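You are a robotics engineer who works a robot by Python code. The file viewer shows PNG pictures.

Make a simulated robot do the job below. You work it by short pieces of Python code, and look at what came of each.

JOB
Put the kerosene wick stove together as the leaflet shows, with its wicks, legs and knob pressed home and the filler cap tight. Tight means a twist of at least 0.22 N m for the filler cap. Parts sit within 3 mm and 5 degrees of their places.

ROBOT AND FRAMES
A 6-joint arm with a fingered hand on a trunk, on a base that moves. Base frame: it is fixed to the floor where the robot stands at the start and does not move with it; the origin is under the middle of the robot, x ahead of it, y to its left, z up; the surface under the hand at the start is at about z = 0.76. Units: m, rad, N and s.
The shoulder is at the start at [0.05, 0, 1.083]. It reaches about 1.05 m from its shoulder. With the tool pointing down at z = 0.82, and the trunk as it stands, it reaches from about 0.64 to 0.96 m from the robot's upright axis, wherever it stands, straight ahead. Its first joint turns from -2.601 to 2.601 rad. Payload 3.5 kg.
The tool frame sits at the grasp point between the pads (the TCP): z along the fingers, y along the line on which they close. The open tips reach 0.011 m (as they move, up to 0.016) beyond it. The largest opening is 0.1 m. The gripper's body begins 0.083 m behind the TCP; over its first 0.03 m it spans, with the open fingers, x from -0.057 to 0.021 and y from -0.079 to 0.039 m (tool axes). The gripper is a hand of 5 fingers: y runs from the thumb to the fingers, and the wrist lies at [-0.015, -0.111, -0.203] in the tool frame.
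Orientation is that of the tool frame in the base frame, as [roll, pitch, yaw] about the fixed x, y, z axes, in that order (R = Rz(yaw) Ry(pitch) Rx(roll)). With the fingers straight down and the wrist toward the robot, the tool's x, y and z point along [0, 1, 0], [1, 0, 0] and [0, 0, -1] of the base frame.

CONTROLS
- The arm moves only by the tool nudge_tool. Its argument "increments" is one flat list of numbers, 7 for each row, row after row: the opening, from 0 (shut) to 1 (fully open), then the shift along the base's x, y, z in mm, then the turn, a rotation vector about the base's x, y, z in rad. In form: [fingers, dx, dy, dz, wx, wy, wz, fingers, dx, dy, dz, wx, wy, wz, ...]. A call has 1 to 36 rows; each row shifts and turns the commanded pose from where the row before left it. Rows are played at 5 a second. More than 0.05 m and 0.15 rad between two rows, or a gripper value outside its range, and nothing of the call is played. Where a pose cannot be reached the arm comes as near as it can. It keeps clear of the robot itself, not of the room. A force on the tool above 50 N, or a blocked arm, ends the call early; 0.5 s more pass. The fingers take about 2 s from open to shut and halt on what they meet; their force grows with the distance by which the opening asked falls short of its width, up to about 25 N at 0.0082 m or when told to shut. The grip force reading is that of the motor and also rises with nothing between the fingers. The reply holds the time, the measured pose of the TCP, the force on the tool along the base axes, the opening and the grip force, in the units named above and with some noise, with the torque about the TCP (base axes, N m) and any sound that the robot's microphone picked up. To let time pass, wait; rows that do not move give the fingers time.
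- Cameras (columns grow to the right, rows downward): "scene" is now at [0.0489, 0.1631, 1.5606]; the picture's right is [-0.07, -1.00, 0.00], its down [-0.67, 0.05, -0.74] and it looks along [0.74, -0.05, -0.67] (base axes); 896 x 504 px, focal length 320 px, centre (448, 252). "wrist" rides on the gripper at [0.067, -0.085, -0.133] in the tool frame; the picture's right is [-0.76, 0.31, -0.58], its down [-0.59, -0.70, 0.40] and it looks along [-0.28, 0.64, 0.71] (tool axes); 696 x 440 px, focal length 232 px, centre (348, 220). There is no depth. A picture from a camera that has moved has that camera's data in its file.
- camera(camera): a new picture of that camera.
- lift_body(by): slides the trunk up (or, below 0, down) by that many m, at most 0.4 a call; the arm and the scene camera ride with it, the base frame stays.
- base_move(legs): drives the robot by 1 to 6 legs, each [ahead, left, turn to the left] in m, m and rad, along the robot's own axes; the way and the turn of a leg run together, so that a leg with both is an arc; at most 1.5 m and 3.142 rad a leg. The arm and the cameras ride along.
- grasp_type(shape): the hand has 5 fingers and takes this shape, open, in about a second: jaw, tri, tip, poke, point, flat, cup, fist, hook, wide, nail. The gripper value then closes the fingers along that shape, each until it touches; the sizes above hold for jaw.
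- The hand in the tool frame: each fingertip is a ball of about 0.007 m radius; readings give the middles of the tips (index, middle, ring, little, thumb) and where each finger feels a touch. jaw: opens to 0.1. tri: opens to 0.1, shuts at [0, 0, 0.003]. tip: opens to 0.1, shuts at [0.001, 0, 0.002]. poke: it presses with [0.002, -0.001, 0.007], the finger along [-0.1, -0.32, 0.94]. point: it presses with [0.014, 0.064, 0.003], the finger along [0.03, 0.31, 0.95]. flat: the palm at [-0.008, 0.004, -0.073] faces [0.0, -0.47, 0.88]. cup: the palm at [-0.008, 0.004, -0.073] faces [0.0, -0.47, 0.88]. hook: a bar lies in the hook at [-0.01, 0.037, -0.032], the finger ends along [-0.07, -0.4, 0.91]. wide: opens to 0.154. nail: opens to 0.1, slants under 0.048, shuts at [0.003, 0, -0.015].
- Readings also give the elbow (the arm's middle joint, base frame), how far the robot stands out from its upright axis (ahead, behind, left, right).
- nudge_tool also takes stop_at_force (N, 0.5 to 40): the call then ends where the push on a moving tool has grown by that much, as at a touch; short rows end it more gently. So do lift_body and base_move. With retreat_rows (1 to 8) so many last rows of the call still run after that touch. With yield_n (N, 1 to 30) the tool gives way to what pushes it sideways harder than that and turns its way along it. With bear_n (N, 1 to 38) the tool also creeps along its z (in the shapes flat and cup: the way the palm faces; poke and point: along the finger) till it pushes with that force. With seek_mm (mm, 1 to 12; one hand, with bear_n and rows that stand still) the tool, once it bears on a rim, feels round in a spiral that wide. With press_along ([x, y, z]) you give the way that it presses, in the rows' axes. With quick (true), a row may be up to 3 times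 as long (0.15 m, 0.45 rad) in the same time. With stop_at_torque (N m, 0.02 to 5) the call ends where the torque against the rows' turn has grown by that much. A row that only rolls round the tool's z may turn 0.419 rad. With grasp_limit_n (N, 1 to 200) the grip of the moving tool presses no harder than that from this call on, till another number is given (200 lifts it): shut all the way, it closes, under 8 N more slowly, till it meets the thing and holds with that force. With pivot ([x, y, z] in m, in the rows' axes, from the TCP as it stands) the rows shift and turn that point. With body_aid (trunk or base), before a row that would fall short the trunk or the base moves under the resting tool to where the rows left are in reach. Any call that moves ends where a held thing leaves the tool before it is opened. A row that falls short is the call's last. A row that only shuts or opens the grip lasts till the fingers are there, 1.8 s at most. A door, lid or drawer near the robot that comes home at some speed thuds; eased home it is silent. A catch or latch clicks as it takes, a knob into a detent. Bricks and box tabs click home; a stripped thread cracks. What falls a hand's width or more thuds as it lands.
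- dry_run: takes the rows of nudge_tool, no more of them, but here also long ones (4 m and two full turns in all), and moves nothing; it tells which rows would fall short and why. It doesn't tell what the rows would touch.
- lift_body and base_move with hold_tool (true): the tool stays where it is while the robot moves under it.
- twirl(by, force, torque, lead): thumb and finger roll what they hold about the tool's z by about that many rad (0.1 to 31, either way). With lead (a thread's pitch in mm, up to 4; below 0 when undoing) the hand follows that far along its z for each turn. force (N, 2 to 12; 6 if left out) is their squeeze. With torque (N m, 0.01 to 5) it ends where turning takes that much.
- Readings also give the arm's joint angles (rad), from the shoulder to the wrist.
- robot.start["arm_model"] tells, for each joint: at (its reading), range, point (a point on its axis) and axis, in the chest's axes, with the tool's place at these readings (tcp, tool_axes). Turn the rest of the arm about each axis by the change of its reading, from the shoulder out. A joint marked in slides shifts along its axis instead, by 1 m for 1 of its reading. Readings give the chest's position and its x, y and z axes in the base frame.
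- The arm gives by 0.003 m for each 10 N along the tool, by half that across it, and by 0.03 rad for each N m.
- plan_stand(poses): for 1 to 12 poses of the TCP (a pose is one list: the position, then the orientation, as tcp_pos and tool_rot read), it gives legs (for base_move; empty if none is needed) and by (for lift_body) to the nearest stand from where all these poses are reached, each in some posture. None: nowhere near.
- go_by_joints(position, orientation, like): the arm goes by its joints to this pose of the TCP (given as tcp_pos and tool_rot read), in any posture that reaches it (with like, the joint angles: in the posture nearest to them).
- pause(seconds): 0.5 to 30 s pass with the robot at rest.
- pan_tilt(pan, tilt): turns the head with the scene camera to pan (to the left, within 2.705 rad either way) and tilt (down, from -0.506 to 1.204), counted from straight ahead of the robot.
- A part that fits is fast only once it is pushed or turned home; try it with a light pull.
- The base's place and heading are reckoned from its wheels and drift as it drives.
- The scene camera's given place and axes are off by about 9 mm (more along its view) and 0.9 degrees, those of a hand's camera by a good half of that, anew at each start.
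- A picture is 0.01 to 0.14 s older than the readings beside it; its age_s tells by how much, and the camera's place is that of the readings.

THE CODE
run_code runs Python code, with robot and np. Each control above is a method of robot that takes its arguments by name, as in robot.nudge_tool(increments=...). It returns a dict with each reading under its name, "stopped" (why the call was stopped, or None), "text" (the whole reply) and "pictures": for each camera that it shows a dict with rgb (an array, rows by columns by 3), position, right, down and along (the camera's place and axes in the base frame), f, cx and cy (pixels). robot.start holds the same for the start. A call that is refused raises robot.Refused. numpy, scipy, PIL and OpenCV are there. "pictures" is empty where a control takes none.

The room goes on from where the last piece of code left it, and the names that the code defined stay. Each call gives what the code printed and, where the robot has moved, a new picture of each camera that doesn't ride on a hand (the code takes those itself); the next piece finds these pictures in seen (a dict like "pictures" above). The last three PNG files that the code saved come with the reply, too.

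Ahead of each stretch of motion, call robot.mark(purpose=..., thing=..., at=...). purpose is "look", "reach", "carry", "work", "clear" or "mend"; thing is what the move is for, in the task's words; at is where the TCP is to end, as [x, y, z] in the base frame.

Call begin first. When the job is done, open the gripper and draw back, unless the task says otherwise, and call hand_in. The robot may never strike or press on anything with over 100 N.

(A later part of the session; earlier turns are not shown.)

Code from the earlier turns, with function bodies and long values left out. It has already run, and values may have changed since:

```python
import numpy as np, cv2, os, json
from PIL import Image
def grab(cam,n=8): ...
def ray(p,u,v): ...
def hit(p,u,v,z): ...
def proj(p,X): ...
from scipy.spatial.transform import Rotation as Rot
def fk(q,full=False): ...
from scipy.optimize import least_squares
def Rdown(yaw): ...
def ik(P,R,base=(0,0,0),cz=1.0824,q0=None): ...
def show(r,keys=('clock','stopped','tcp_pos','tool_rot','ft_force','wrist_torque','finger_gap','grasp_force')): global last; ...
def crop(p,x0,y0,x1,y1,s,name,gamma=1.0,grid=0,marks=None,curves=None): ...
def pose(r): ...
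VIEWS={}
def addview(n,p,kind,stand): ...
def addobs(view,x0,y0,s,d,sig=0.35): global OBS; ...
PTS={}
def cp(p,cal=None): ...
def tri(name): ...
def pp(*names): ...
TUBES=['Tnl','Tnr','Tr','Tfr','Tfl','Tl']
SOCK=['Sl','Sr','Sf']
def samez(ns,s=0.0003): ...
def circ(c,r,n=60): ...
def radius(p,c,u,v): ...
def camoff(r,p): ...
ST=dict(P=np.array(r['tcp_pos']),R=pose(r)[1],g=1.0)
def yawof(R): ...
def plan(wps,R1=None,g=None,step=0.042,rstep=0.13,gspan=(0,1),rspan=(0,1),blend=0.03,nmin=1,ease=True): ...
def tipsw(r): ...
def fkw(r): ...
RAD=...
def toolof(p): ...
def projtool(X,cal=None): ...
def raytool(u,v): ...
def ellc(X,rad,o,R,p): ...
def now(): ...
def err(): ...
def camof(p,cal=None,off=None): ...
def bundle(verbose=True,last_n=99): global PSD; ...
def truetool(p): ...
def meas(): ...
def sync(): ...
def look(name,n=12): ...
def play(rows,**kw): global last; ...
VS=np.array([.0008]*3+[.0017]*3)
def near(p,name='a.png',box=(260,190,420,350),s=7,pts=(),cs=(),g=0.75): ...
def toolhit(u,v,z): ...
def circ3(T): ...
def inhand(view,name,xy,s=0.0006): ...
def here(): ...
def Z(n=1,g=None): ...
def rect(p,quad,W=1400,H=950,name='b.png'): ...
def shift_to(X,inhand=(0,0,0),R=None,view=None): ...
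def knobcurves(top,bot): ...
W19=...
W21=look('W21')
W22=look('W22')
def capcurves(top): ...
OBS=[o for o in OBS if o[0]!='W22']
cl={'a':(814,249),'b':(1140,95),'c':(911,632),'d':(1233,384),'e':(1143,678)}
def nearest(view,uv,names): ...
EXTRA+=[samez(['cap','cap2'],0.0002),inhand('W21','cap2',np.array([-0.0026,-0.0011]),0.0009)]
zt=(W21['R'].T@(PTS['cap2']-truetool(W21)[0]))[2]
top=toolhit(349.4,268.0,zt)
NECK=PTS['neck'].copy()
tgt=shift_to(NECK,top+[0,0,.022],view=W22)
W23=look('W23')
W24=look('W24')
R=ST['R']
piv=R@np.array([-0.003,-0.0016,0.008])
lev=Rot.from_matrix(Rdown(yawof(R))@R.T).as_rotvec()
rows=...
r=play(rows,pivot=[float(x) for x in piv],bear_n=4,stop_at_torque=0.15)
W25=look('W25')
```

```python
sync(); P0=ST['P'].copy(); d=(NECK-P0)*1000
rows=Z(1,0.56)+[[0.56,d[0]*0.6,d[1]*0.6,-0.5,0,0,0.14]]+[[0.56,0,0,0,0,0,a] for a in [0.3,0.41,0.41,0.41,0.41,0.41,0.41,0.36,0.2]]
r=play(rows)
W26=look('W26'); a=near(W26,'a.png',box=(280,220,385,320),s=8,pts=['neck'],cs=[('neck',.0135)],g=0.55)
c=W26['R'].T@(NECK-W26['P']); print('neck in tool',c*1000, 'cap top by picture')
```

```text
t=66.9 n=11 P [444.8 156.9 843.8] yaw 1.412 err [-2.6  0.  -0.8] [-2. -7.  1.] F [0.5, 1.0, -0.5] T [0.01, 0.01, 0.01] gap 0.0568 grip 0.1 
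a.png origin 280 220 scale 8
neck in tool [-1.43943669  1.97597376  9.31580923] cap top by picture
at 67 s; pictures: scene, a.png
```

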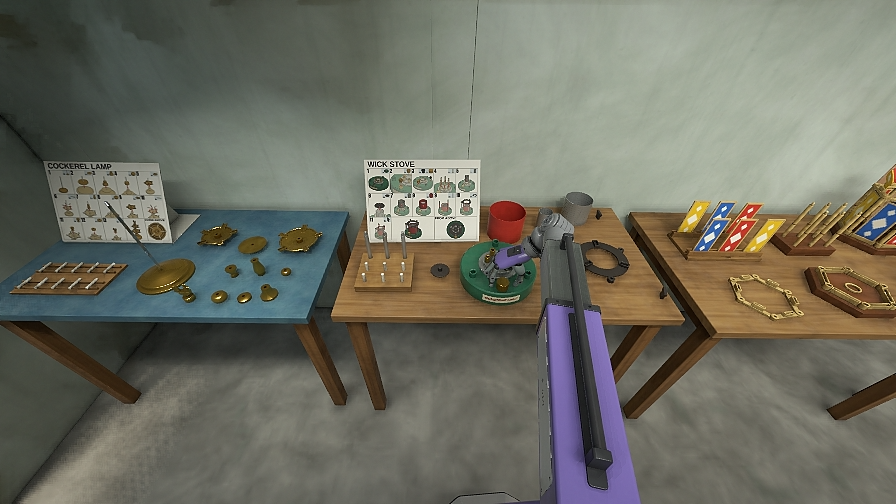

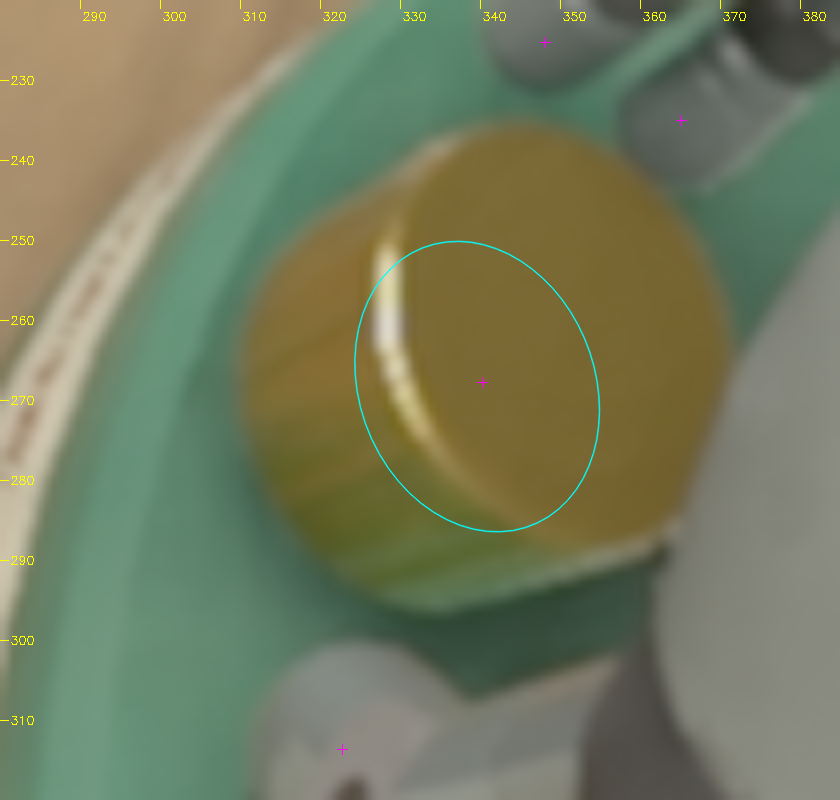

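```python
c=toolhit(349.5,262.3,-0.0035); print(c*1000)
d=W26['R']@np.array([c[0]+0.0015,c[1]+0.0005,0])*1000
r=play([[0.5,d[0],d[1],0.7,0,0,0]]+Z(1,0),grasp_limit_n=22); print(circ3(r['touch']), circ3(np.array(r['fingertips'])[[0,1,4]]))
sync(); R=ST['R']; c=0.5*(circ3(r['touch'])[0]+circ3(np.array(r['fingertips'])[[0,1,4]])[0]); c=0.5*(c+(R.T@(NECK-ST['P']))[:2]); print(c)
piv=R@np.array([c[0],c[1],0.008])
rows=[[0,0,0,0,0,0,-0.06]]+[[0,0,0,0,0,0,-0.12]]*28
r=play(rows,pivot=[float(x) for x in piv],bear_n=4,stop_at_torque=0.12)
W27=look('W27')
crop(W27,0,0,696,440,2,'c.png',0.8,50,marks=[proj(cp(W27),PTS[k]) for k in PTS if (PTS[k]-W27['position'])@W27['along']>0.02]);
```

```text
[-0.68174528  1.57845212 -3.5       ]
t=69.0 n=2 P [445.  159.9 844.4] yaw 1.410 err [-2.   0.9 -0.8] [-2. -3. -1.] F [-1.1, 1.2, 0.1] T [-0.01, 0.02, 0.01] gap 0.0288 grip 15.1 
     touch : [[0.0069, 0.0145, 0.0042], [-0.0069, 0.0172, 0.0035], None, None, [0.0003, -0.0201, 0.0024]]
(array([-0.00338811, -0.00146701]), np.float64(0.018994487428764823)) (array([-0.0013994, -0.0017428]), np.float64(0.023474438349686794))
[-0.00209375 -0.00133647]
t=75.2 n=29 P [448.3 154.2 843.3] yaw -2.006 err [ 3.2 -5.7 -1.2] [ 1. -3.  5.] F [-1.7, 2.2, 4.3] T [0.01, 0.02, 0.04] gap 0.026 grip 21.8 
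     touch : [[0.0062, 0.0149, 0.003], [-0.0079, 0.0165, 0.0046], None, None, [-0.002, -0.0196, 0.0036]]
c.png origin 0 0 scale 2
at 75 s; pictures: scene, c.png
```

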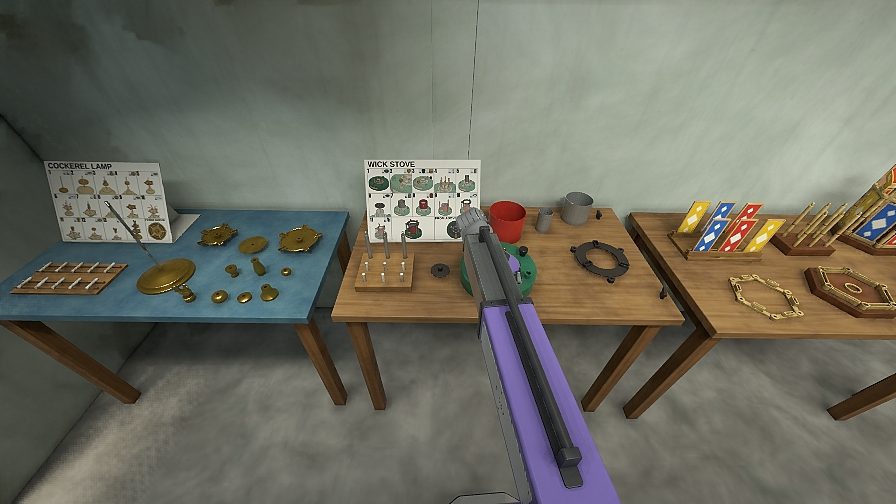

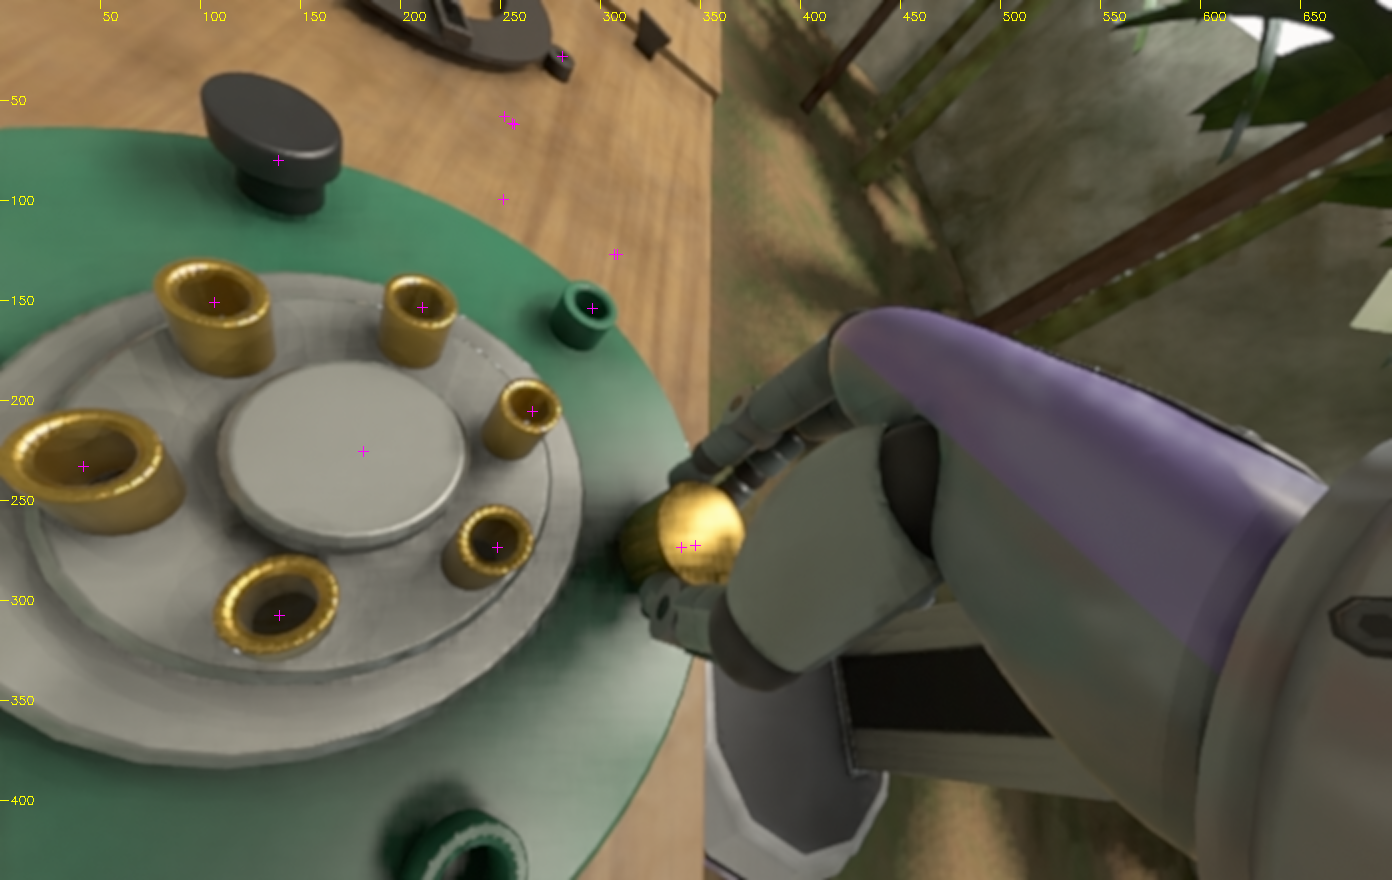

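```python
sync(); P0=ST['P'].copy(); Rn=Rot.from_euler('z',3.46).as_matrix()@ST['R']
d=(NECK-Rn@np.array([-0.002,-0.0012,0])-P0)*1000+[1.5,0,0]
rows=Z(1,0.56)+[[0.56,d[0]*0.5,d[1]*0.5,0,0,0,0.14]]+[[0.56,0,0,0,0,0,a] for a in [0.3,0.41,0.41,0.41,0.41,0.41,0.41,0.41]]+[[0.56,d[0]*0.5,d[1]*0.5,0.5,0,0,0.14]]
r=play(rows)
c=ST['R'].T@(NECK-meas()[0]); print('neck in tool',c*1000)
d=ST['R']@np.array([c[0]+0.002,c[1]+0.001,0])*1000
if np.linalg.norm(d)<1.5: d*=0
r=play(([[0.5,d[0],d[1],0,0,0,0]] if d.any() else [])+Z(1,0),grasp_limit_n=22); print(circ3(r['touch']), circ3(np.array(r['fingertips'])[[0,1,4]]))
sync(); R=ST['R']; c=0.5*(circ3(r['touch'])[0]+circ3(np.array(r['fingertips'])[[0,1,4]])[0]); c=0.5*(c+(R.T@(NECK-ST['P']))[:2]); print(c)
piv=R@np.array([c[0],c[1],0.008])
rows=[[0,0,0,0,0,0,-0.06]]+[[0,0,0,0,0,0,-0.11]]*30
r=play(rows,pivot=[float(x) for x in piv],bear_n=4,stop_at_torque=0.12)
W28=look('W28')
crop(W28,0,0,696,440,2,'c.png',0.8,50,marks=[proj(cp(W28),PTS[k]) for k in PTS if (PTS[k]-W28['position'])@W28['along']>0.02]);
```

```text
t=79.8 n=11 P [446.2 160.2 842.1] yaw 1.436 err [-0.1  0.2 -1.7] [ 2. -7. -9.] F [-0.1, -0.2, -0.4] T [0.03, -0.02, -0.03] gap 0.0564 grip 0.0 
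neck in tool [-0.66016543 -1.51406788  7.57276146]
t=81.6 n=1 P [446.9 161.  841.4] yaw 1.438 err [ 0.7  0.9 -2.4] [ 1. -6. -7.] F [-0.3, -0.3, 1.1] T [0.01, -0.01, 0.03] gap 0.0285 grip 21.6 
     mean force : [0.02, 0.35, 0.09]
     touch : [[0.0079, 0.015, 0.0041], [-0.0081, 0.0138, 0.0046], None, None, [0.0001, -0.0223, 0.0028]]
(array([ 0.00120999, -0.00306657]), np.float64(0.019265436306914924)) (array([ 0.00220692, -0.00264061]), np.float64(0.023184667156849))
[ 0.00086728 -0.00263025]
t=88.2 n=31 P [444.5 155.7 841.1] yaw -1.918 err [-2.4 -5.3 -0.3] [-6. -7.  5.] F [1.2, -1.3, 3.7] T [0.0, -0.03, 0.05] gap 0.0251 grip 22.3 
     touch : [[0.0081, 0.0156, 0.0035], [-0.0078, 0.0139, 0.004], None, None, [0.0025, -0.0208, 0.002]]
c.png origin 0 0 scale 2
at 88 s; pictures: scene, c.png
```

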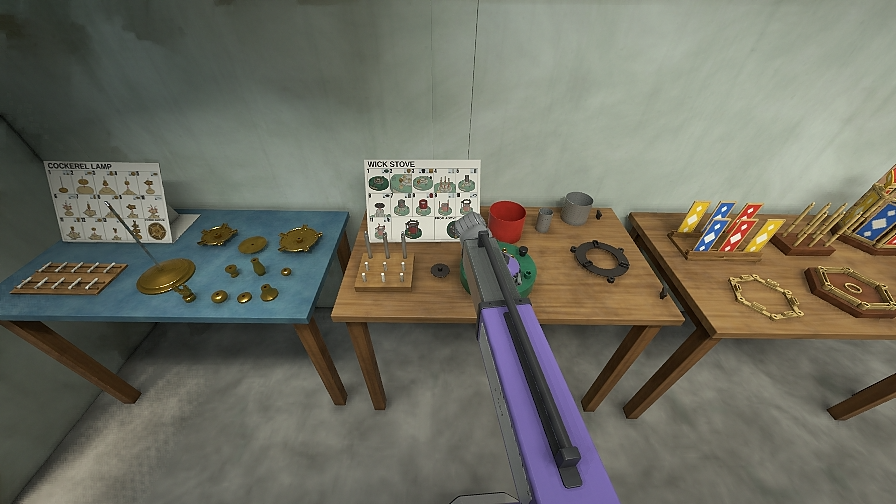

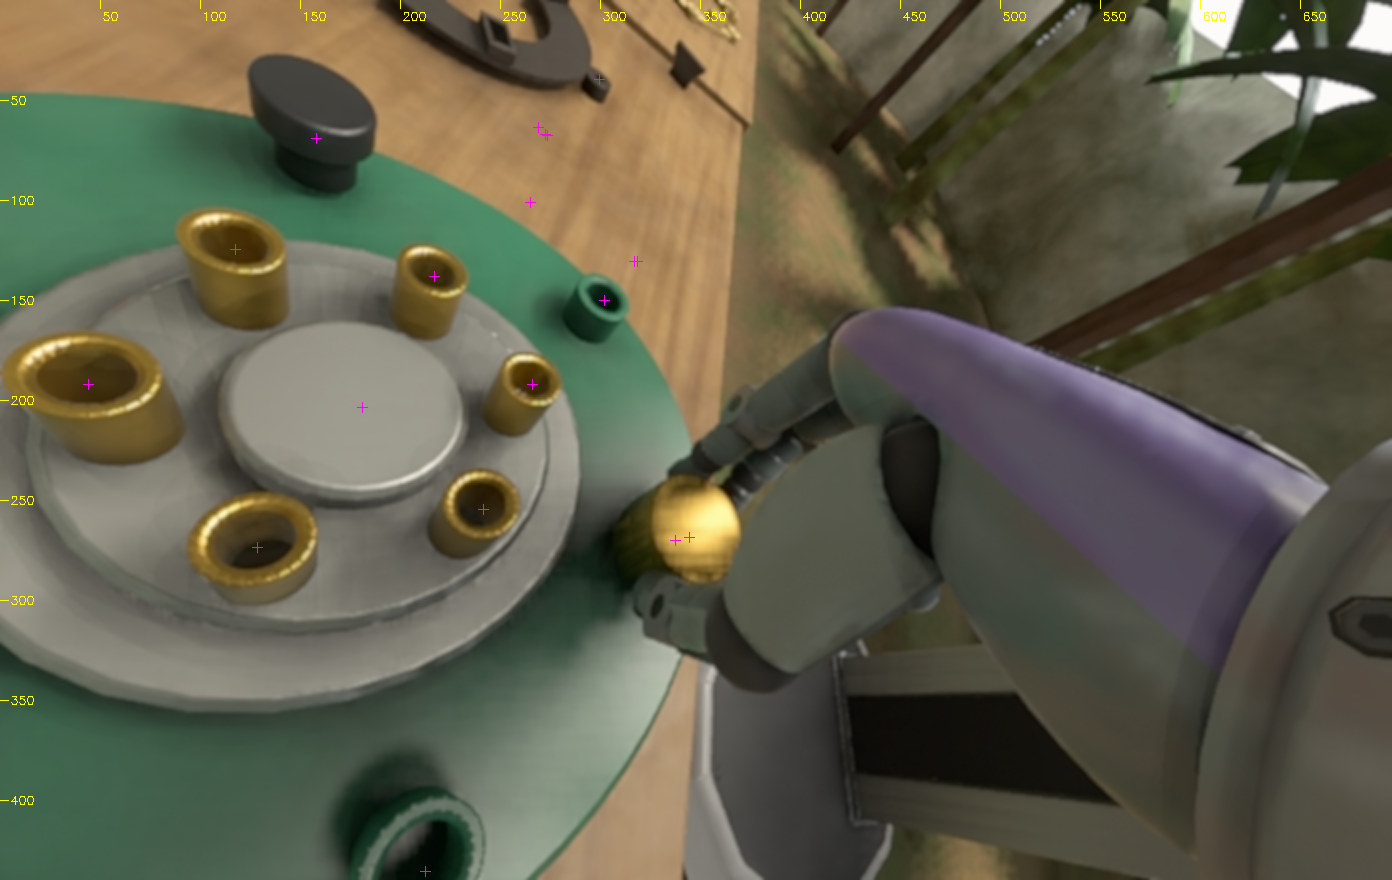

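```python
from scipy.ndimage import map_coordinates
def brass(p):
    a=p['f32']; return (a[...,0]-a[...,2])/(a.sum(2)+30)*300
def edgefit(p,F,curve,inner_high=True,w=4,keep=None):
    """points of strongest falling F along the outward normals of a closed image curve"""
    c=np.array(curve); t=np.gradient(c,axis=0); n=np.c_[t[:,1],-t[:,0]]; n/=np.linalg.norm(n,axis=1)[:,None]
    if ((c-c.mean(0))*n).sum()<0: n=-n
    s=np.arange(-w,w+.01,0.1); pts=c[:,None]+n[:,None]*s[None,:,None]
    v=map_coordinates(F,[pts[...,1]-.5,pts[...,0]-.5],order=3,mode='nearest'); g=np.gradient(v,axis=1)*(-1 if inner_high else 1)
    k=g.argmax(1); ok=(k>2)&(k<len(s)-3); out=c+n*s[k][:,None]
    return out,ok,g.max(1)*10,n
ims=[]
for W in (W25,W27,W28):
    ims.append(crop(W,300,232,385,305,6,'t.png',0.6,10))
os.remove('t.png'); Image.fromarray(np.hstack(ims)).save('a.png')
def tubeobs(view,names=TUBES,w=3.5):
    p=VIEWS[view]; F=brass(p); out={}
    for k in names:
        X=PTS[k].copy()
        for it in range(2):
            q=cp(p); c=proj(q,circ(X,.0080,73)); 
            if c[:,0].min()<4 or c[:,1].min()<4 or c[:,0].max()>692 or c[:,1].max()>436: X=None; break
            e,ok,g,n=edgefit(p,F,c,w=w+1.5*(it==0))
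            dn=proj(q,X-[0,0,.01])-proj(q,X); ln=np.linalg.norm(dn); dn/=ln
            ok&=((n@dn)<0.1)&(g>0.3*np.median(g[ok]))
            P3=np.array([hit(q,*uv,X[2]) for uv in e[ok]])
            s=least_squares(lambda x:(np.linalg.norm(P3[:,:2]-x,axis=1)-.0080)*1000,X[:2],loss='soft_l1',f_scale=0.15,x_scale=1e-3); X[:2]=s.x
        if X is not None:
            o,R=camof(p); out[k]=tuple(ellc(X[None],np.array([RAD[k]]),o,R,p)[0]); print(k,((X-PTS[k])*1000).round(1)[:2],'res %.2f'%np.median(np.abs(s.fun)),end=' | ')
    print(); return out
for v in('W25','W27','W28'): addobs(v,0,0,1,tubeobs(v),0.4)
```

```text
t.png origin 300 232 scale 6
t.png origin 300 232 scale 6
t.png origin 300 232 scale 6
Tnl [-0.  -1.9] res 0.21 | Tnr [-1.4  0.3] res 0.79 | Tr [ 0.3 -2. ] res 0.10 | Tfr [ 0.5 -2. ] res 0.12 | Tl [ 0.5 -2. ] res 0.21 | 
Tnl [-0.1 -2.3] res 0.41 | Tnr [-0.9 -1.7] res 0.46 | Tr [ 0.6 -2.8] res 0.08 | Tfr [ 0.9 -2.7] res 0.14 | Tl [ 0.5 -0.9] res 0.29 | 
Tnl [ 0.4 -2.1] res 0.18 | Tnr [ 0.1 -2.6] res 0.13 | Tr [ 0.9 -2.7] res 0.11 | Tfr [ 1.2 -2.6] res 0.14 | Tl [ 1.2 -1.5] res 0.08 |
at 88 s; pictures: a.png
```

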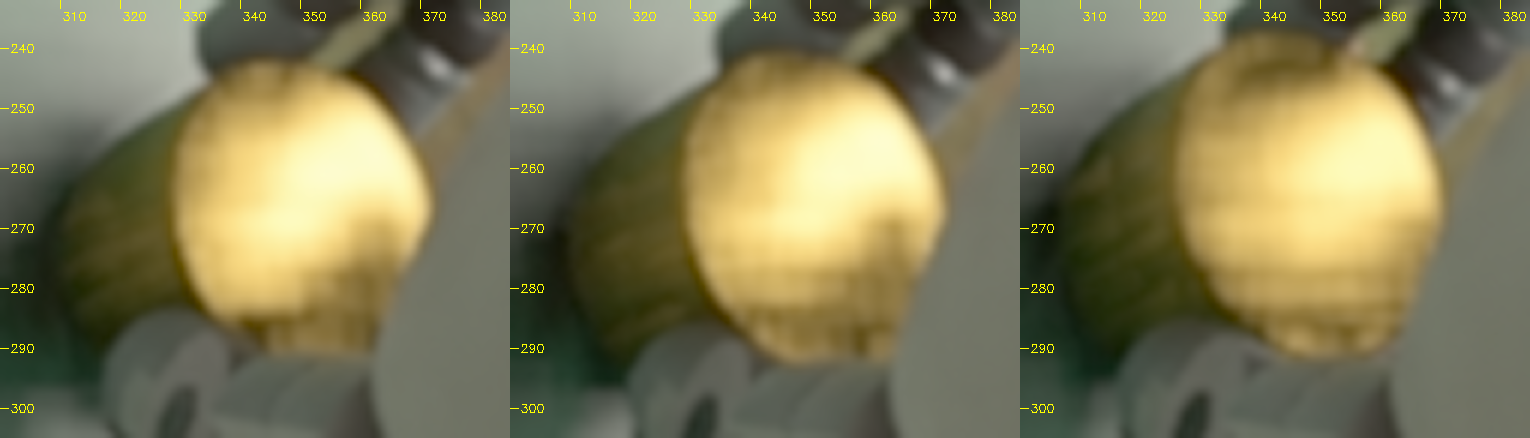

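```python
OBS=[o for o in OBS if o[0] not in('W25','W27','W28')]
r=play([[0,0,0,2,0,0,0]]*2+Z(2))
```

```text
t=89.0 n=4 P [443.9 154.5 841.1] yaw -1.917 err [-0.6 -1.2 -4. ] [3. 4. 1.] F [0.4, -1.7, -3.4] T [-0.02, 0.03, 0.02] gap 0.0251 grip 22.3 
     mean force : [0.75, -1.83, -3.19]
     touch : [[0.0078, 0.0154, 0.0039], [-0.0076, 0.014, 0.0037], None, None, [0.0012, -0.0213, 0.0028]]
at 89 s; pictures: scene
```

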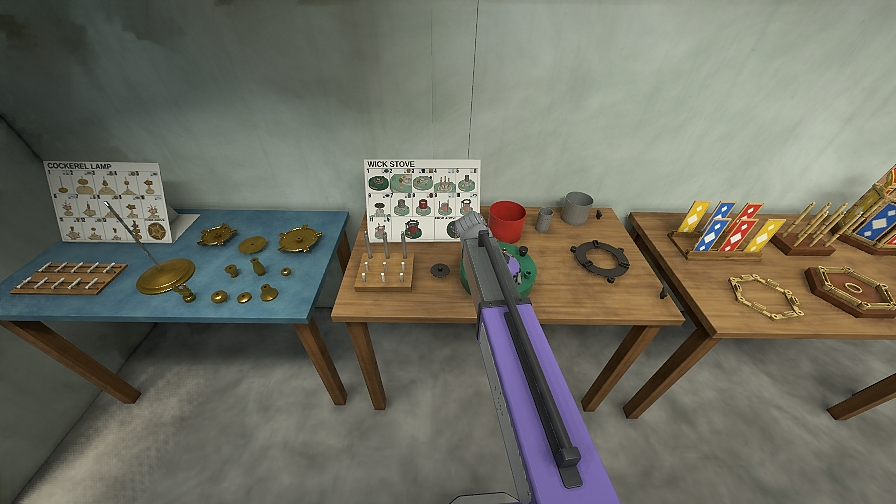

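```python
def stroke(yaw0=1.45,dz=-0.001,n=30,rate=0.11):
    global r
    sync(); P0=ST['P'].copy(); A=yaw0-yawof(ST['R']); Rn=Rdown(yaw0)
    d=(NECK-Rn@np.array([-0.001,-0.002,0])-P0)*1000+[1.0,-1.5,0]
    m=int(np.ceil((A-0.28)/0.41)); 
    rows=Z(1,0.56)+[[0.56,d[0]*0.5,d[1]*0.5,dz*1000,0,0,0.14]]+[[0.56,0,0,0,0,0,(A-0.28)/m]]*m+[[0.56,d[0]*0.5,d[1]*0.5,0,0,0,0.14]]
    r=play(rows+Z(1,0),grasp_limit_n=22); print(circ3(r['touch']), circ3(np.array(r['fingertips'])[[0,1,4]]))
    sync(); R=ST['R']; c=0.5*(circ3(r['touch'])[0]+circ3(np.array(r['fingertips'])[[0,1,4]])[0]); c=0.5*(c+(R.T@(NECK-ST['P']))[:2]); print(c)
    global CPIV; CPIV=np.array([c[0],c[1],0.008])
    r=play([[0,0,0,0,0,0,-0.06]]+[[0,0,0,0,0,0,-rate]]*n,pivot=[float(x) for x in R@CPIV],bear_n=4,stop_at_torque=0.12)
stroke()
W29=look('W29')
crop(W29,0,0,696,440,2,'c.png',0.8,50,marks=[proj(cp(W29),PTS[k]) for k in PTS if (PTS[k]-W29['position'])@W29['along']>0.02]);
```

```text
t=94.8 n=12 P [446.6 160.4 840.2] yaw 1.447 err [-0.2  1.2  0.1] [-3.  1. -3.] F [-0.9, 0.0, -0.2] T [0.0, -0.03, -0.01] gap 0.0297 grip 16.3 
     touch : [[0.0068, 0.0135, 0.0041], [-0.0072, 0.0149, 0.0035], None, None, [-0.0004, -0.021, 0.0031]]
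(array([-0.0018888 , -0.00268799]), np.float64(0.018372431541510744)) (array([ 0.00042664, -0.00334137]), np.float64(0.02385896317387214))
[-0.00046908 -0.00240265]
t=101.5 n=31 P [445.8 155.5 839.4] yaw -1.908 err [-0.9 -4.8 -0.8] [-1.  4.  5.] F [-1.1, 0.0, 4.8] T [0.01, 0.01, 0.03] gap 0.0252 grip 22.2 
     touch : [[0.0077, 0.0137, 0.0043], [-0.0069, 0.0149, 0.0043], None, None, [-0.0002, -0.0206, 0.0028]]
c.png origin 0 0 scale 2
at 102 s; pictures: scene, c.png
```

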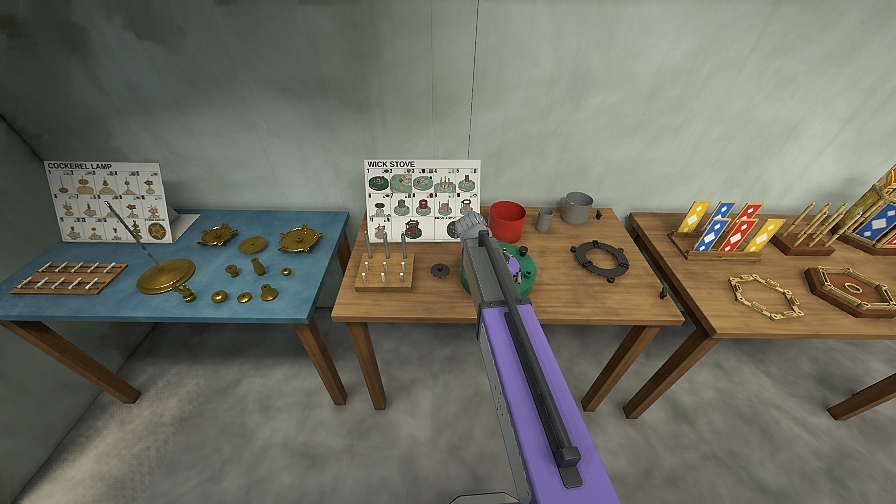

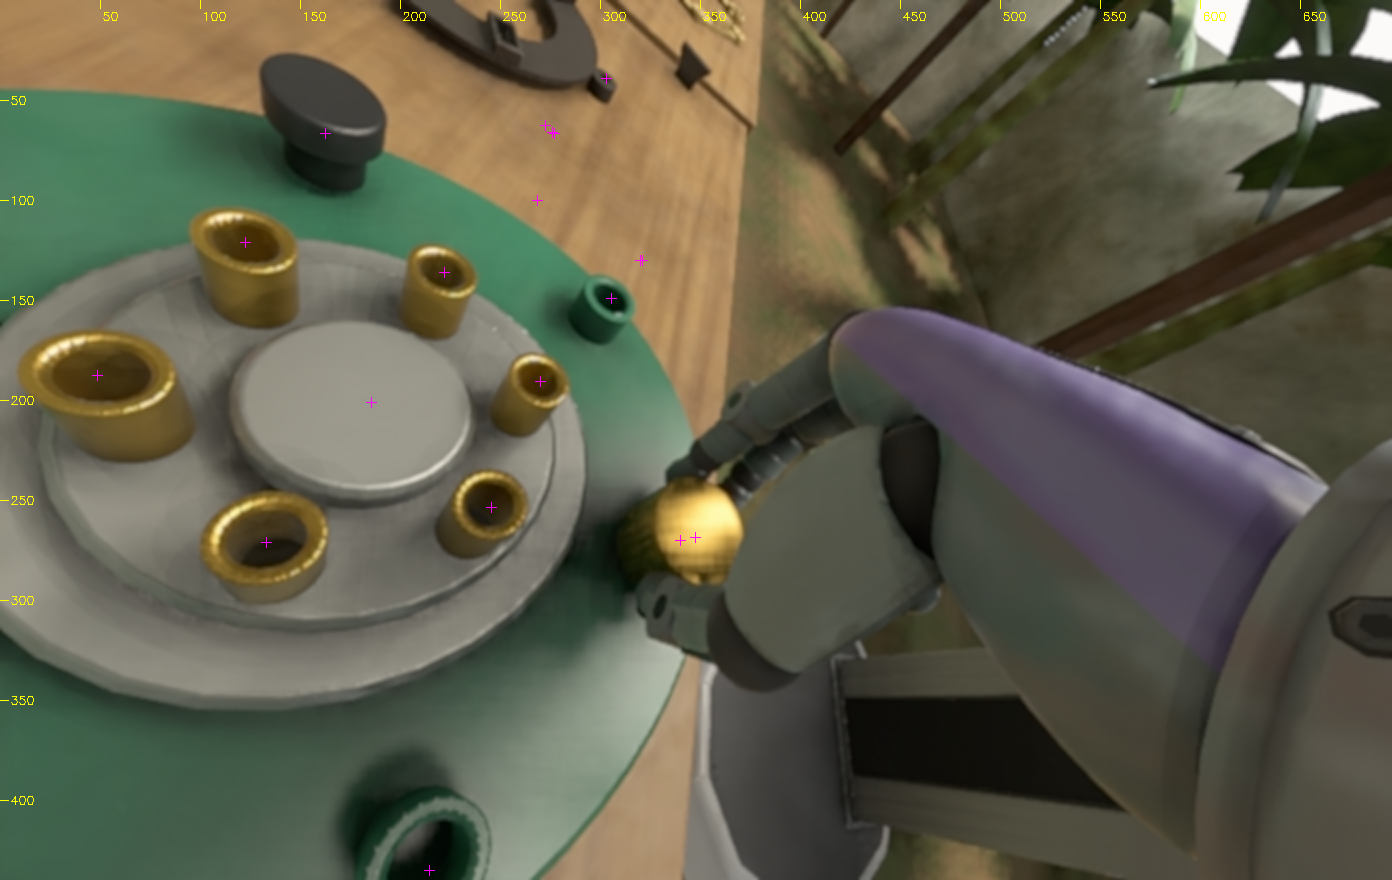

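```python
def lum(p): return p['f32'].mean(2)
def tankpose(p,names=TUBES,extra=True,verbose=False):
    """refine this view's own offset on the tube rims (edges), with the TCP reading as a prior"""
    F=brass(p); off=np.zeros(6)
    for it,w in enumerate((7,4,2.5)):
        p['off']=off; q=cp(p); E=[]
        for k in names:
            X=PTS[k]; c=proj(q,circ(X,.0080,73)); e,ok,g,n=edgefit(p,F,c,w=w)
            dn=proj(q,X-[0,0,.01])-proj(q,X); dn/=np.linalg.norm(dn)
            ok&=((n@dn)<0.0)&(g>0.4*np.median(g))&(e[:,0]>3)&(e[:,1]>3)&(e[:,0]<693)&(e[:,1]<437)
            if ok.sum()>5: E.append((X,e[ok]))
        def f(x):
            o,R=camof(p,None,x); out=[x/VS/2]
            for X,e in E:
                d=np.c_[(e-[p['cx'],p['cy']])/p['f'],np.ones(len(e))]@R.T; P3=o+d*((X[2]-o[2])/d[:,2])[:,None]
                out.append((np.linalg.norm(P3[:,:2]-X[:2],axis=1)-.0080)/0.0004)
            return np.concatenate(out)
        s=least_squares(f,off,x_scale=1e-3,loss='cauchy',f_scale=1.0); off=s.x
    p['off']=off
    if verbose: print('off',(off*1000).round(1),'med res mm %.2f'%(np.median(np.abs(s.fun[6:]))*0.4))
    return off
for W in (W25,W27,W28,W29):
    tankpose(W,verbose=True); q=cp(W); z=0.846; xy=NECK[:2].copy()
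    for it in range(3):
        c=proj(q,circ([*xy,z],.0185,145)); e,ok,g,n=edgefit(W,W['f32'][...,0],c,w=4)
        ok&=(g>12)&(n[:,1]<0.3)&(n[:,0]<0.8)
        s=least_squares(lambda x:(np.linalg.norm(np.array([hit(q,*uv,0.846) for uv in e[ok]])[:,:2]-x,axis=1)-.0185)*1000,xy,loss='cauchy',f_scale=0.2,x_scale=1e-3); xy=s.x
    v=np.r_[xy,0.846]-q['position']; hdir=v[:2]/np.linalg.norm(v[:2]); tan=np.linalg.norm(v[:2])/-v[2]
    print('   n',ok.sum(),'lateral %.2f'%(np.cross(hdir,xy-NECK[:2])*1000),'top z %.2f'%((0.846+((xy-NECK[:2])@hdir)/tan)*1000))
```

```text
off [-0.4  2.7 -1.3 -9.1 -1.2  0.1] med res mm 0.13
   n 63 lateral -0.02 top z 849.16
off [-0.6  2.3 -0.7 -0.3 -0.6 -0.8] med res mm 0.10
   n 64 lateral -0.11 top z 849.10
off [-0.6  1.7 -1.5 -1.9 -0.8 -0.9] med res mm 0.15
   n 59 lateral -0.52 top z 848.45
off [-0.1  1.3 -0.4 -2.1 -1.1 -2.8] med res mm 0.13
   n 48 lateral -0.50 top z 847.60
at 102 s; pictures: none, as the robot has not moved
```

```python
stroke(yaw0=1.85,dz=0.0005,n=31,rate=0.125)
W30=look('W30')
crop(W30,0,0,696,440,1,'c.png',0.8,50,marks=[proj(cp(W30),PTS[k]) for k in PTS if (PTS[k]-W30['position'])@W30['along']>0.02]);
```

```text
t=108.3 n=13 P [446.  158.6 838.1] yaw 1.846 err [-0.1 -0.2 -1.8] [-1.  3. -4.] F [-1.7, 1.2, 0.0] T [0.01, 0.02, 0.01] gap 0.0267 grip 22.6 
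     touch : [[0.0082, 0.0161, 0.0045], [-0.0086, 0.0173, 0.0027], None, None, [-0.0007, -0.0201, 0.0032]]
(array([-0.00144449, -0.0007229 ]), np.float64(0.019391395999292207)) (array([-0.00085333, -0.00134933]), np.float64(0.02368385175492899))
[-0.00086833 -0.00059866]
t=115.5 n=32 P [445.  156.1 837.6] yaw -2.089 err [-1.1 -2.5 -0.5] [-2. -0. -0.] F [-5.1, 0.4, 4.0] T [-0.06, 0.05, 0.06] gap 0.0256 grip 22.1 
     touch : [[0.0079, 0.016, 0.004], [-0.0066, 0.0167, 0.0039], None, None, [-0.0002, -0.0202, 0.0027]]
c.png origin 0 0 scale 1
at 115 s; pictures: scene, c.png
```

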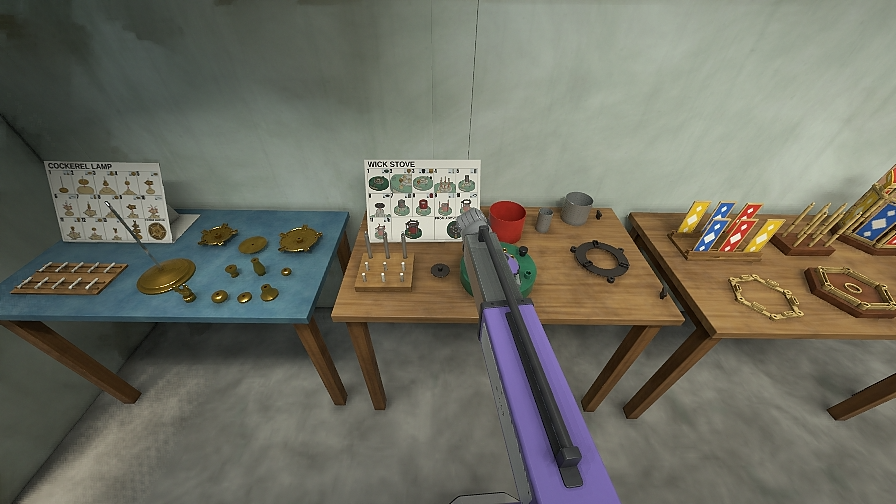

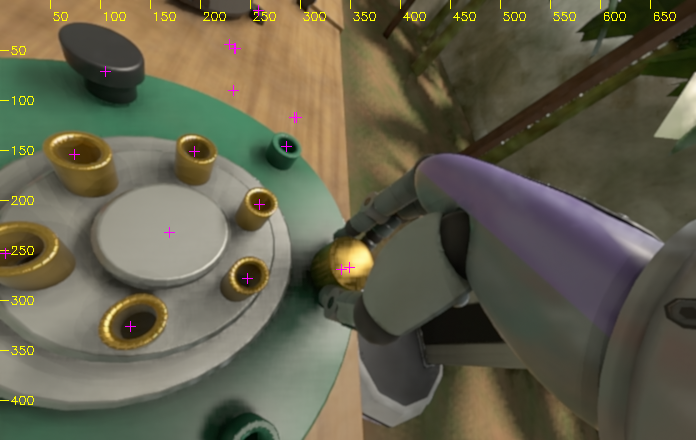

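```python
def captop(W):
    tankpose(W,verbose=True); q=cp(W); z=0.846; xy=NECK[:2].copy()
    for it in range(3):
        c=proj(q,circ([*xy,z],.0185,145)); e,ok,g,n=edgefit(W,W['f32'][...,0],c,w=4)
        ok&=(g>12)&(n[:,1]<0.3)&(n[:,0]<0.8)
        s=least_squares(lambda x:(np.linalg.norm(np.array([hit(q,*uv,0.846) for uv in e[ok]])[:,:2]-x,axis=1)-.0185)*1000,xy,loss='cauchy',f_scale=0.2,x_scale=1e-3); xy=s.x
    v=np.r_[xy,0.846]-q['position']; hdir=v[:2]/np.linalg.norm(v[:2]); tan=np.linalg.norm(v[:2])/-v[2]
    print('   n',ok.sum(),'lateral %.2f'%(np.cross(hdir,xy-NECK[:2])*1000),'top z %.2f'%((0.846+((xy-NECK[:2])@hdir)/tan)*1000))
captop(W30)
C=np.mean([PTS[k] for k in TUBES],0); print('centre',C*1000,[round(np.linalg.norm(PTS[k]-C)*1000,1) for k in TUBES],[round(np.linalg.norm((PTS[k]-C)[:2])*1000,1) for k in SOCK+['neck','spin']])
q=cp(W19)
cs=[proj(q,circ([*PTS['neck'][:2],z],.0133)) for z in(.8345,.8235)]+[proj(q,circ([*PTS['Sr'][:2],z],.0115)) for z in (.8386,.8235)]+[proj(q,circ([*C[:2],z],rr,200)) for z,rr in((.8235,.0635),(.8305,.0635),(.8305,.0505),(.8385,.0505),(.8475,.0225),(.8385,.0225))]
crop(W19,175,0,415,165,6,'a.png',0.75,10,curves=cs)
ims=[crop(W,295,232,385,305,6,'t.png',0.45,10) for W in (W25,W30)]; os.remove('t.png'); Image.fromarray(np.hstack(ims)).save('b.png')
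```

```text
off [  1.    2.6  -2.5 -11.5  -1.4  -1. ] med res mm 0.11
   n 42 lateral -0.20 top z 845.75
centre [546.3001098  150.61743112 858.47919416] [np.float64(38.6), np.float64(38.7), np.float64(38.6), np.float64(38.5), np.float64(38.7), np.float64(38.6)] [np.float64(99.9), np.float64(100.1), np.float64(99.6), np.float64(100.0), np.float64(99.9)]
a.png origin 175 0 scale 6
t.png origin 295 232 scale 6
t.png origin 295 232 scale 6
at 115 s; pictures: a.png, b.png
```

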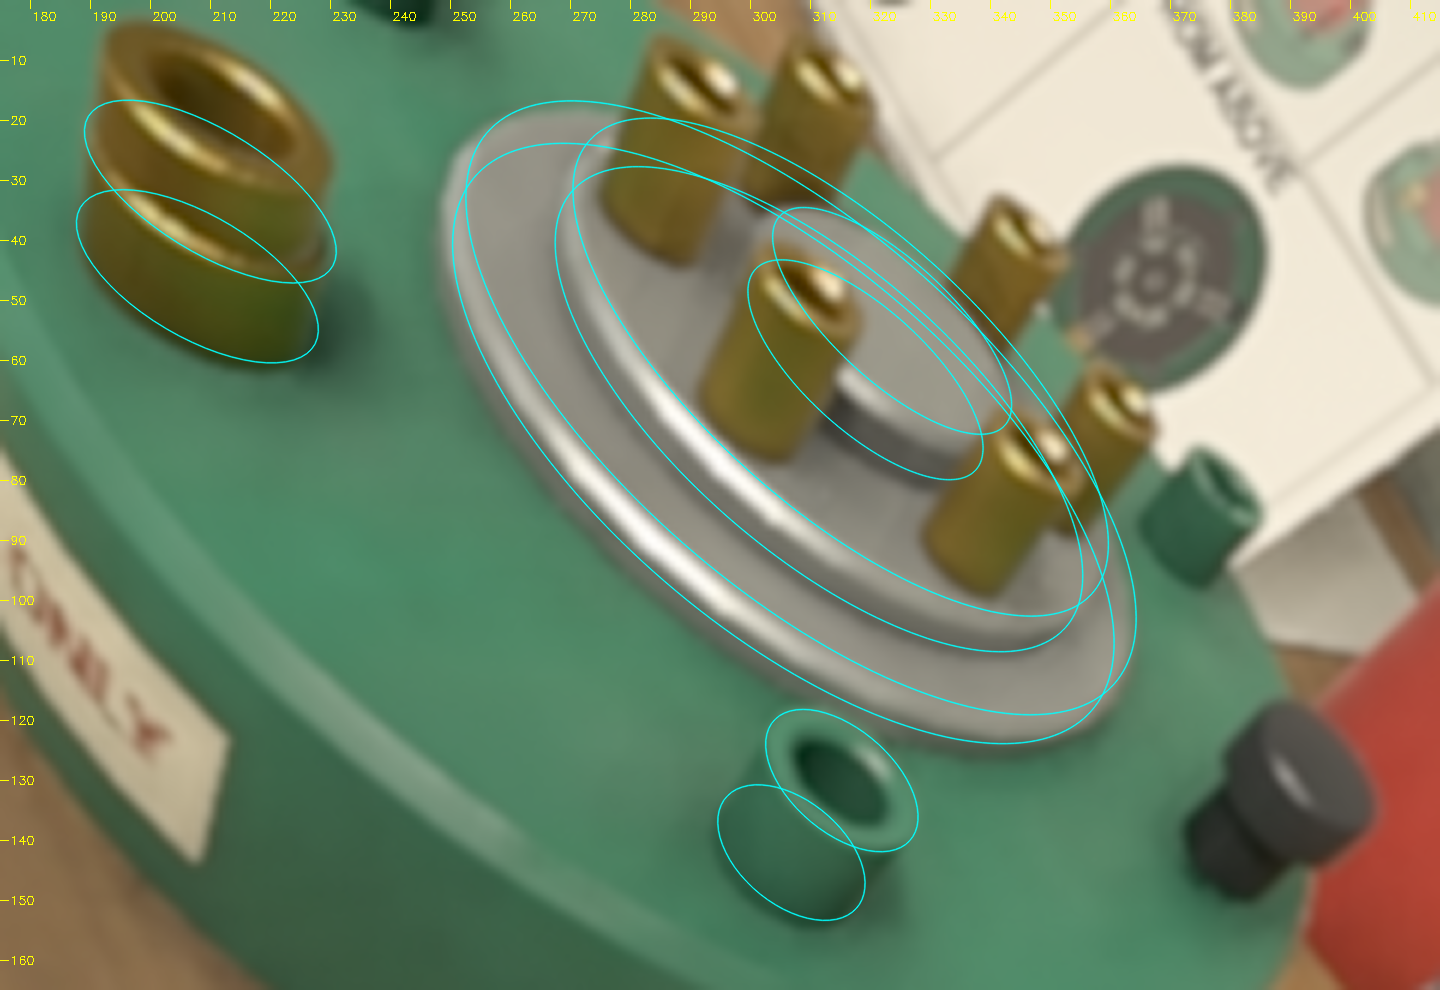

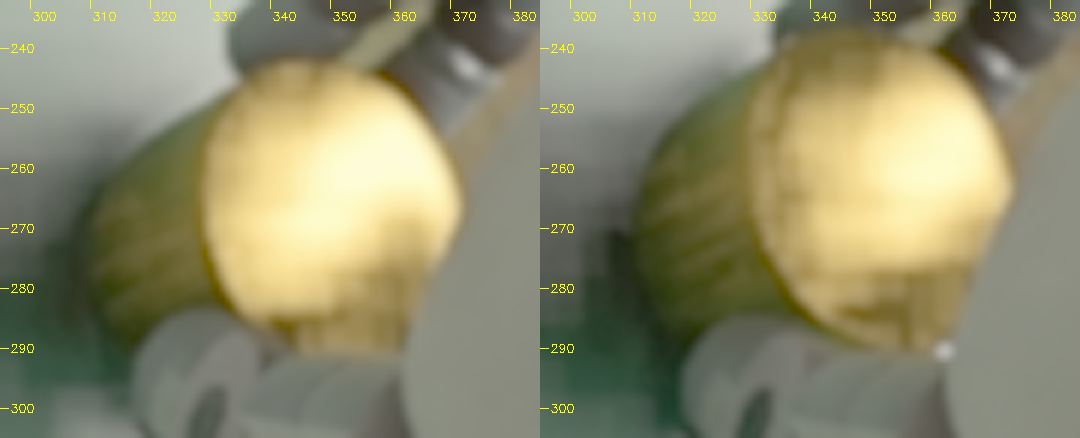

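```python
stroke(yaw0=1.4,dz=0.005,n=33,rate=0.1)
W31=look('W31')
crop(W31,0,0,696,440,1,'c.png',0.8,50,marks=[proj(cp(W31),PTS[k]) for k in PTS if (PTS[k]-W31['position'])@W31['along']>0.02]);
```

```text
t=120.8 n=12 P [449.5 160.8 839.6] yaw 1.404 err [ 2.5  1.6 -3. ] [-6. -2.  4.] F [-0.1, -1.6, 0.5] T [-0.01, -0.01, 0.01] gap 0.0301 grip 12.8 
     touch : [[0.0077, 0.016, 0.0039], [-0.0064, 0.0132, 0.0045], None, None, [-0.0002, -0.0211, 0.003]]
(array([ 0.00406917, -0.00261796]), np.float64(0.018968697597481314)) (array([ 0.00487179, -0.00358696]), np.float64(0.024032734500886957))
[ 0.00347304 -0.0028908 ]
t=123.1 n=34 P [451.9 157.6 838.6] yaw 0.794 err [ 2.4 -3.2 -1. ] [-2.00e+00 -5.00e+00  2.75e+03] F [0.4, 0.4, 1.9] T [-0.03, -0.02, 0.18] gap 0.0247 grip 21.7 STOP stopped in row 7: the torque grew by the amount asked; the commanded pose is now the measured one
     touch : [[0.0081, 0.0161, 0.0037], [-0.007, 0.0123, 0.0032], None, None, [0.0, -0.0225, 0.0034]]
     stopped in row 7 : the torque grew by the amount asked; the commanded pose is now the measured one
c.png origin 0 0 scale 1
at 123 s; pictures: scene, c.png
```

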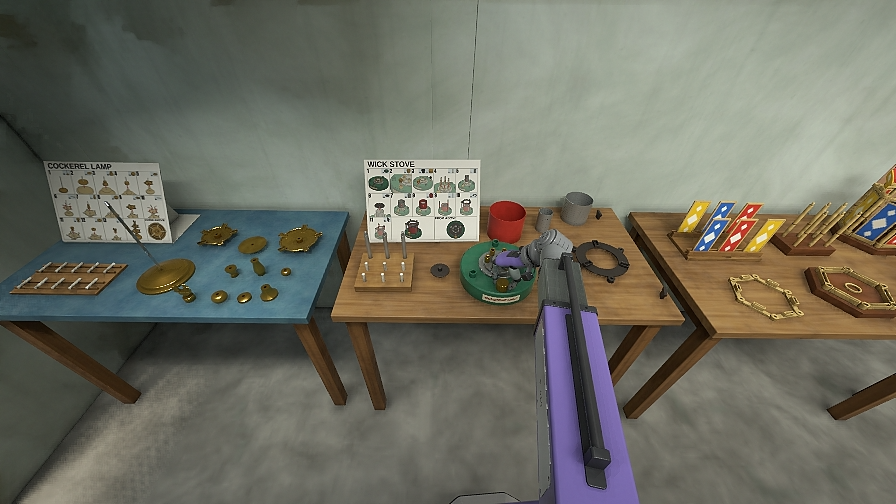

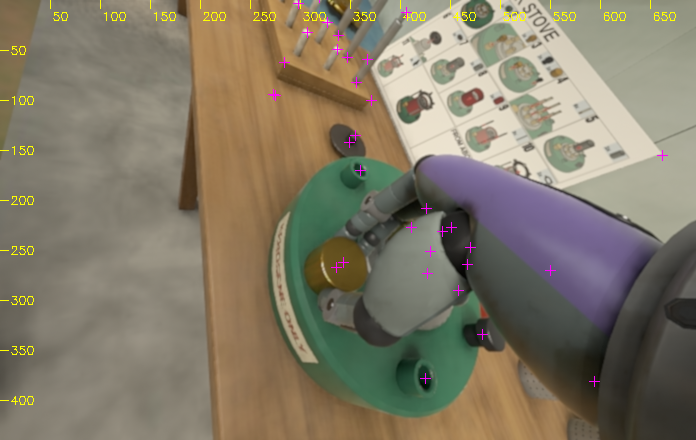

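```python
sync(); R=ST['R']
r=play([[0,0,0,0,0,0,-0.03]]*10,pivot=[float(x) for x in R@CPIV],bear_n=5,stop_at_torque=0.11); print(r['text'])
```

```text
t=126.3 n=10 P [450.6 155.6 838.1] yaw 0.503 err [-1.3 -2.1 -0.5] [-1.  1.  9.] F [1.4, -4.9, 3.8] T [-0.04, 0.02, 0.3] gap 0.0249 grip 21.9 
     touch : [[0.008, 0.0147, 0.0042], [-0.0065, 0.0124, 0.0024], None, None, [0.0005, -0.0215, 0.003]]
clock: 126.3
tcp_pos: [0.4503, 0.1557, 0.8376]
tool_rot: [-3.142, 0.001, 2.074]
ft_force: [1.4, -4.9, 3.8]
wrist_torque: [-0.04, 0.02, 0.3]
finger_gap: 0.0249
grasp_force: 21.9
shape: tri
fingertips: [[0.0079, 0.0194, 0.0044], [-0.0094, 0.0148, 0.0028], [-0.0233, -0.0188, -0.0543], [-0.0317, -0.0177, -0.0629], [0.0001, -0.0261, 0.0026]]
touch: [[0.008, 0.0147, 0.0042], [-0.0065, 0.0124, 0.0024], -, -, [0.0005, -0.0215, 0.003]]
joint angles: [0.236, 1.499, 0.0, 0.089, 0.485, -1.044, -0.883]
elbow: [0.2591, 0.1152, 1.0467]
joints allow a turn about the tool's z of: [2.967, -1.745]
trunk travel left (down, up): [-0.578, 0.132]
robot x, y, heading: [-0.2441, 0.2173, 0.007]
stands out: [0.746, 0.349, 0.315, 0.315]
chest position: [-0.2415, 0.2179, 1.0824]
chest axes: [[1.0, 0.006, -0.0005], [-0.006, 1.0, 0.0], [0.0005, 0.0, 1.0]]
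head pan, tilt: [-0.073, 0.737]
at 126 s; pictures: scene
```

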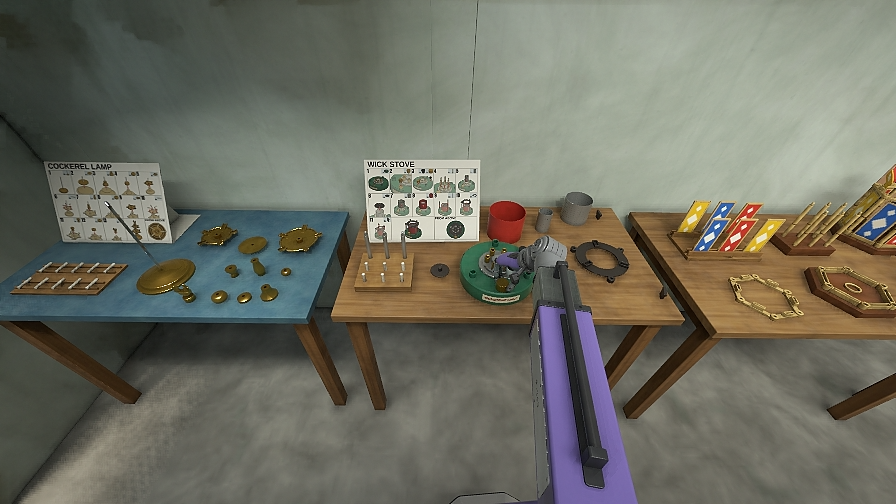

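```python
W32=look('W32'); S32=grab('scene',8); addview('S32',S32,'scene',1)
q=cp(W32)
crop(W32,240,130,520,430,4,'a.png',0.8,20,marks=[proj(q,PTS[k]) for k in SOCK],curves=[proj(q,circ(PTS[k],.0115)) for k in SOCK]+[proj(q,circ(PTS['spin']+[0,0,.0125],.0145))])
q=cp(S32)
crop(S32,455,235,545,310,10,'b.png',0.8,10,marks=[proj(q,PTS[k]) for k in SOCK+TUBES]);
```

```text
a.png origin 240 130 scale 4
b.png origin 455 235 scale 10
at 126 s; pictures: a.png, b.png
```

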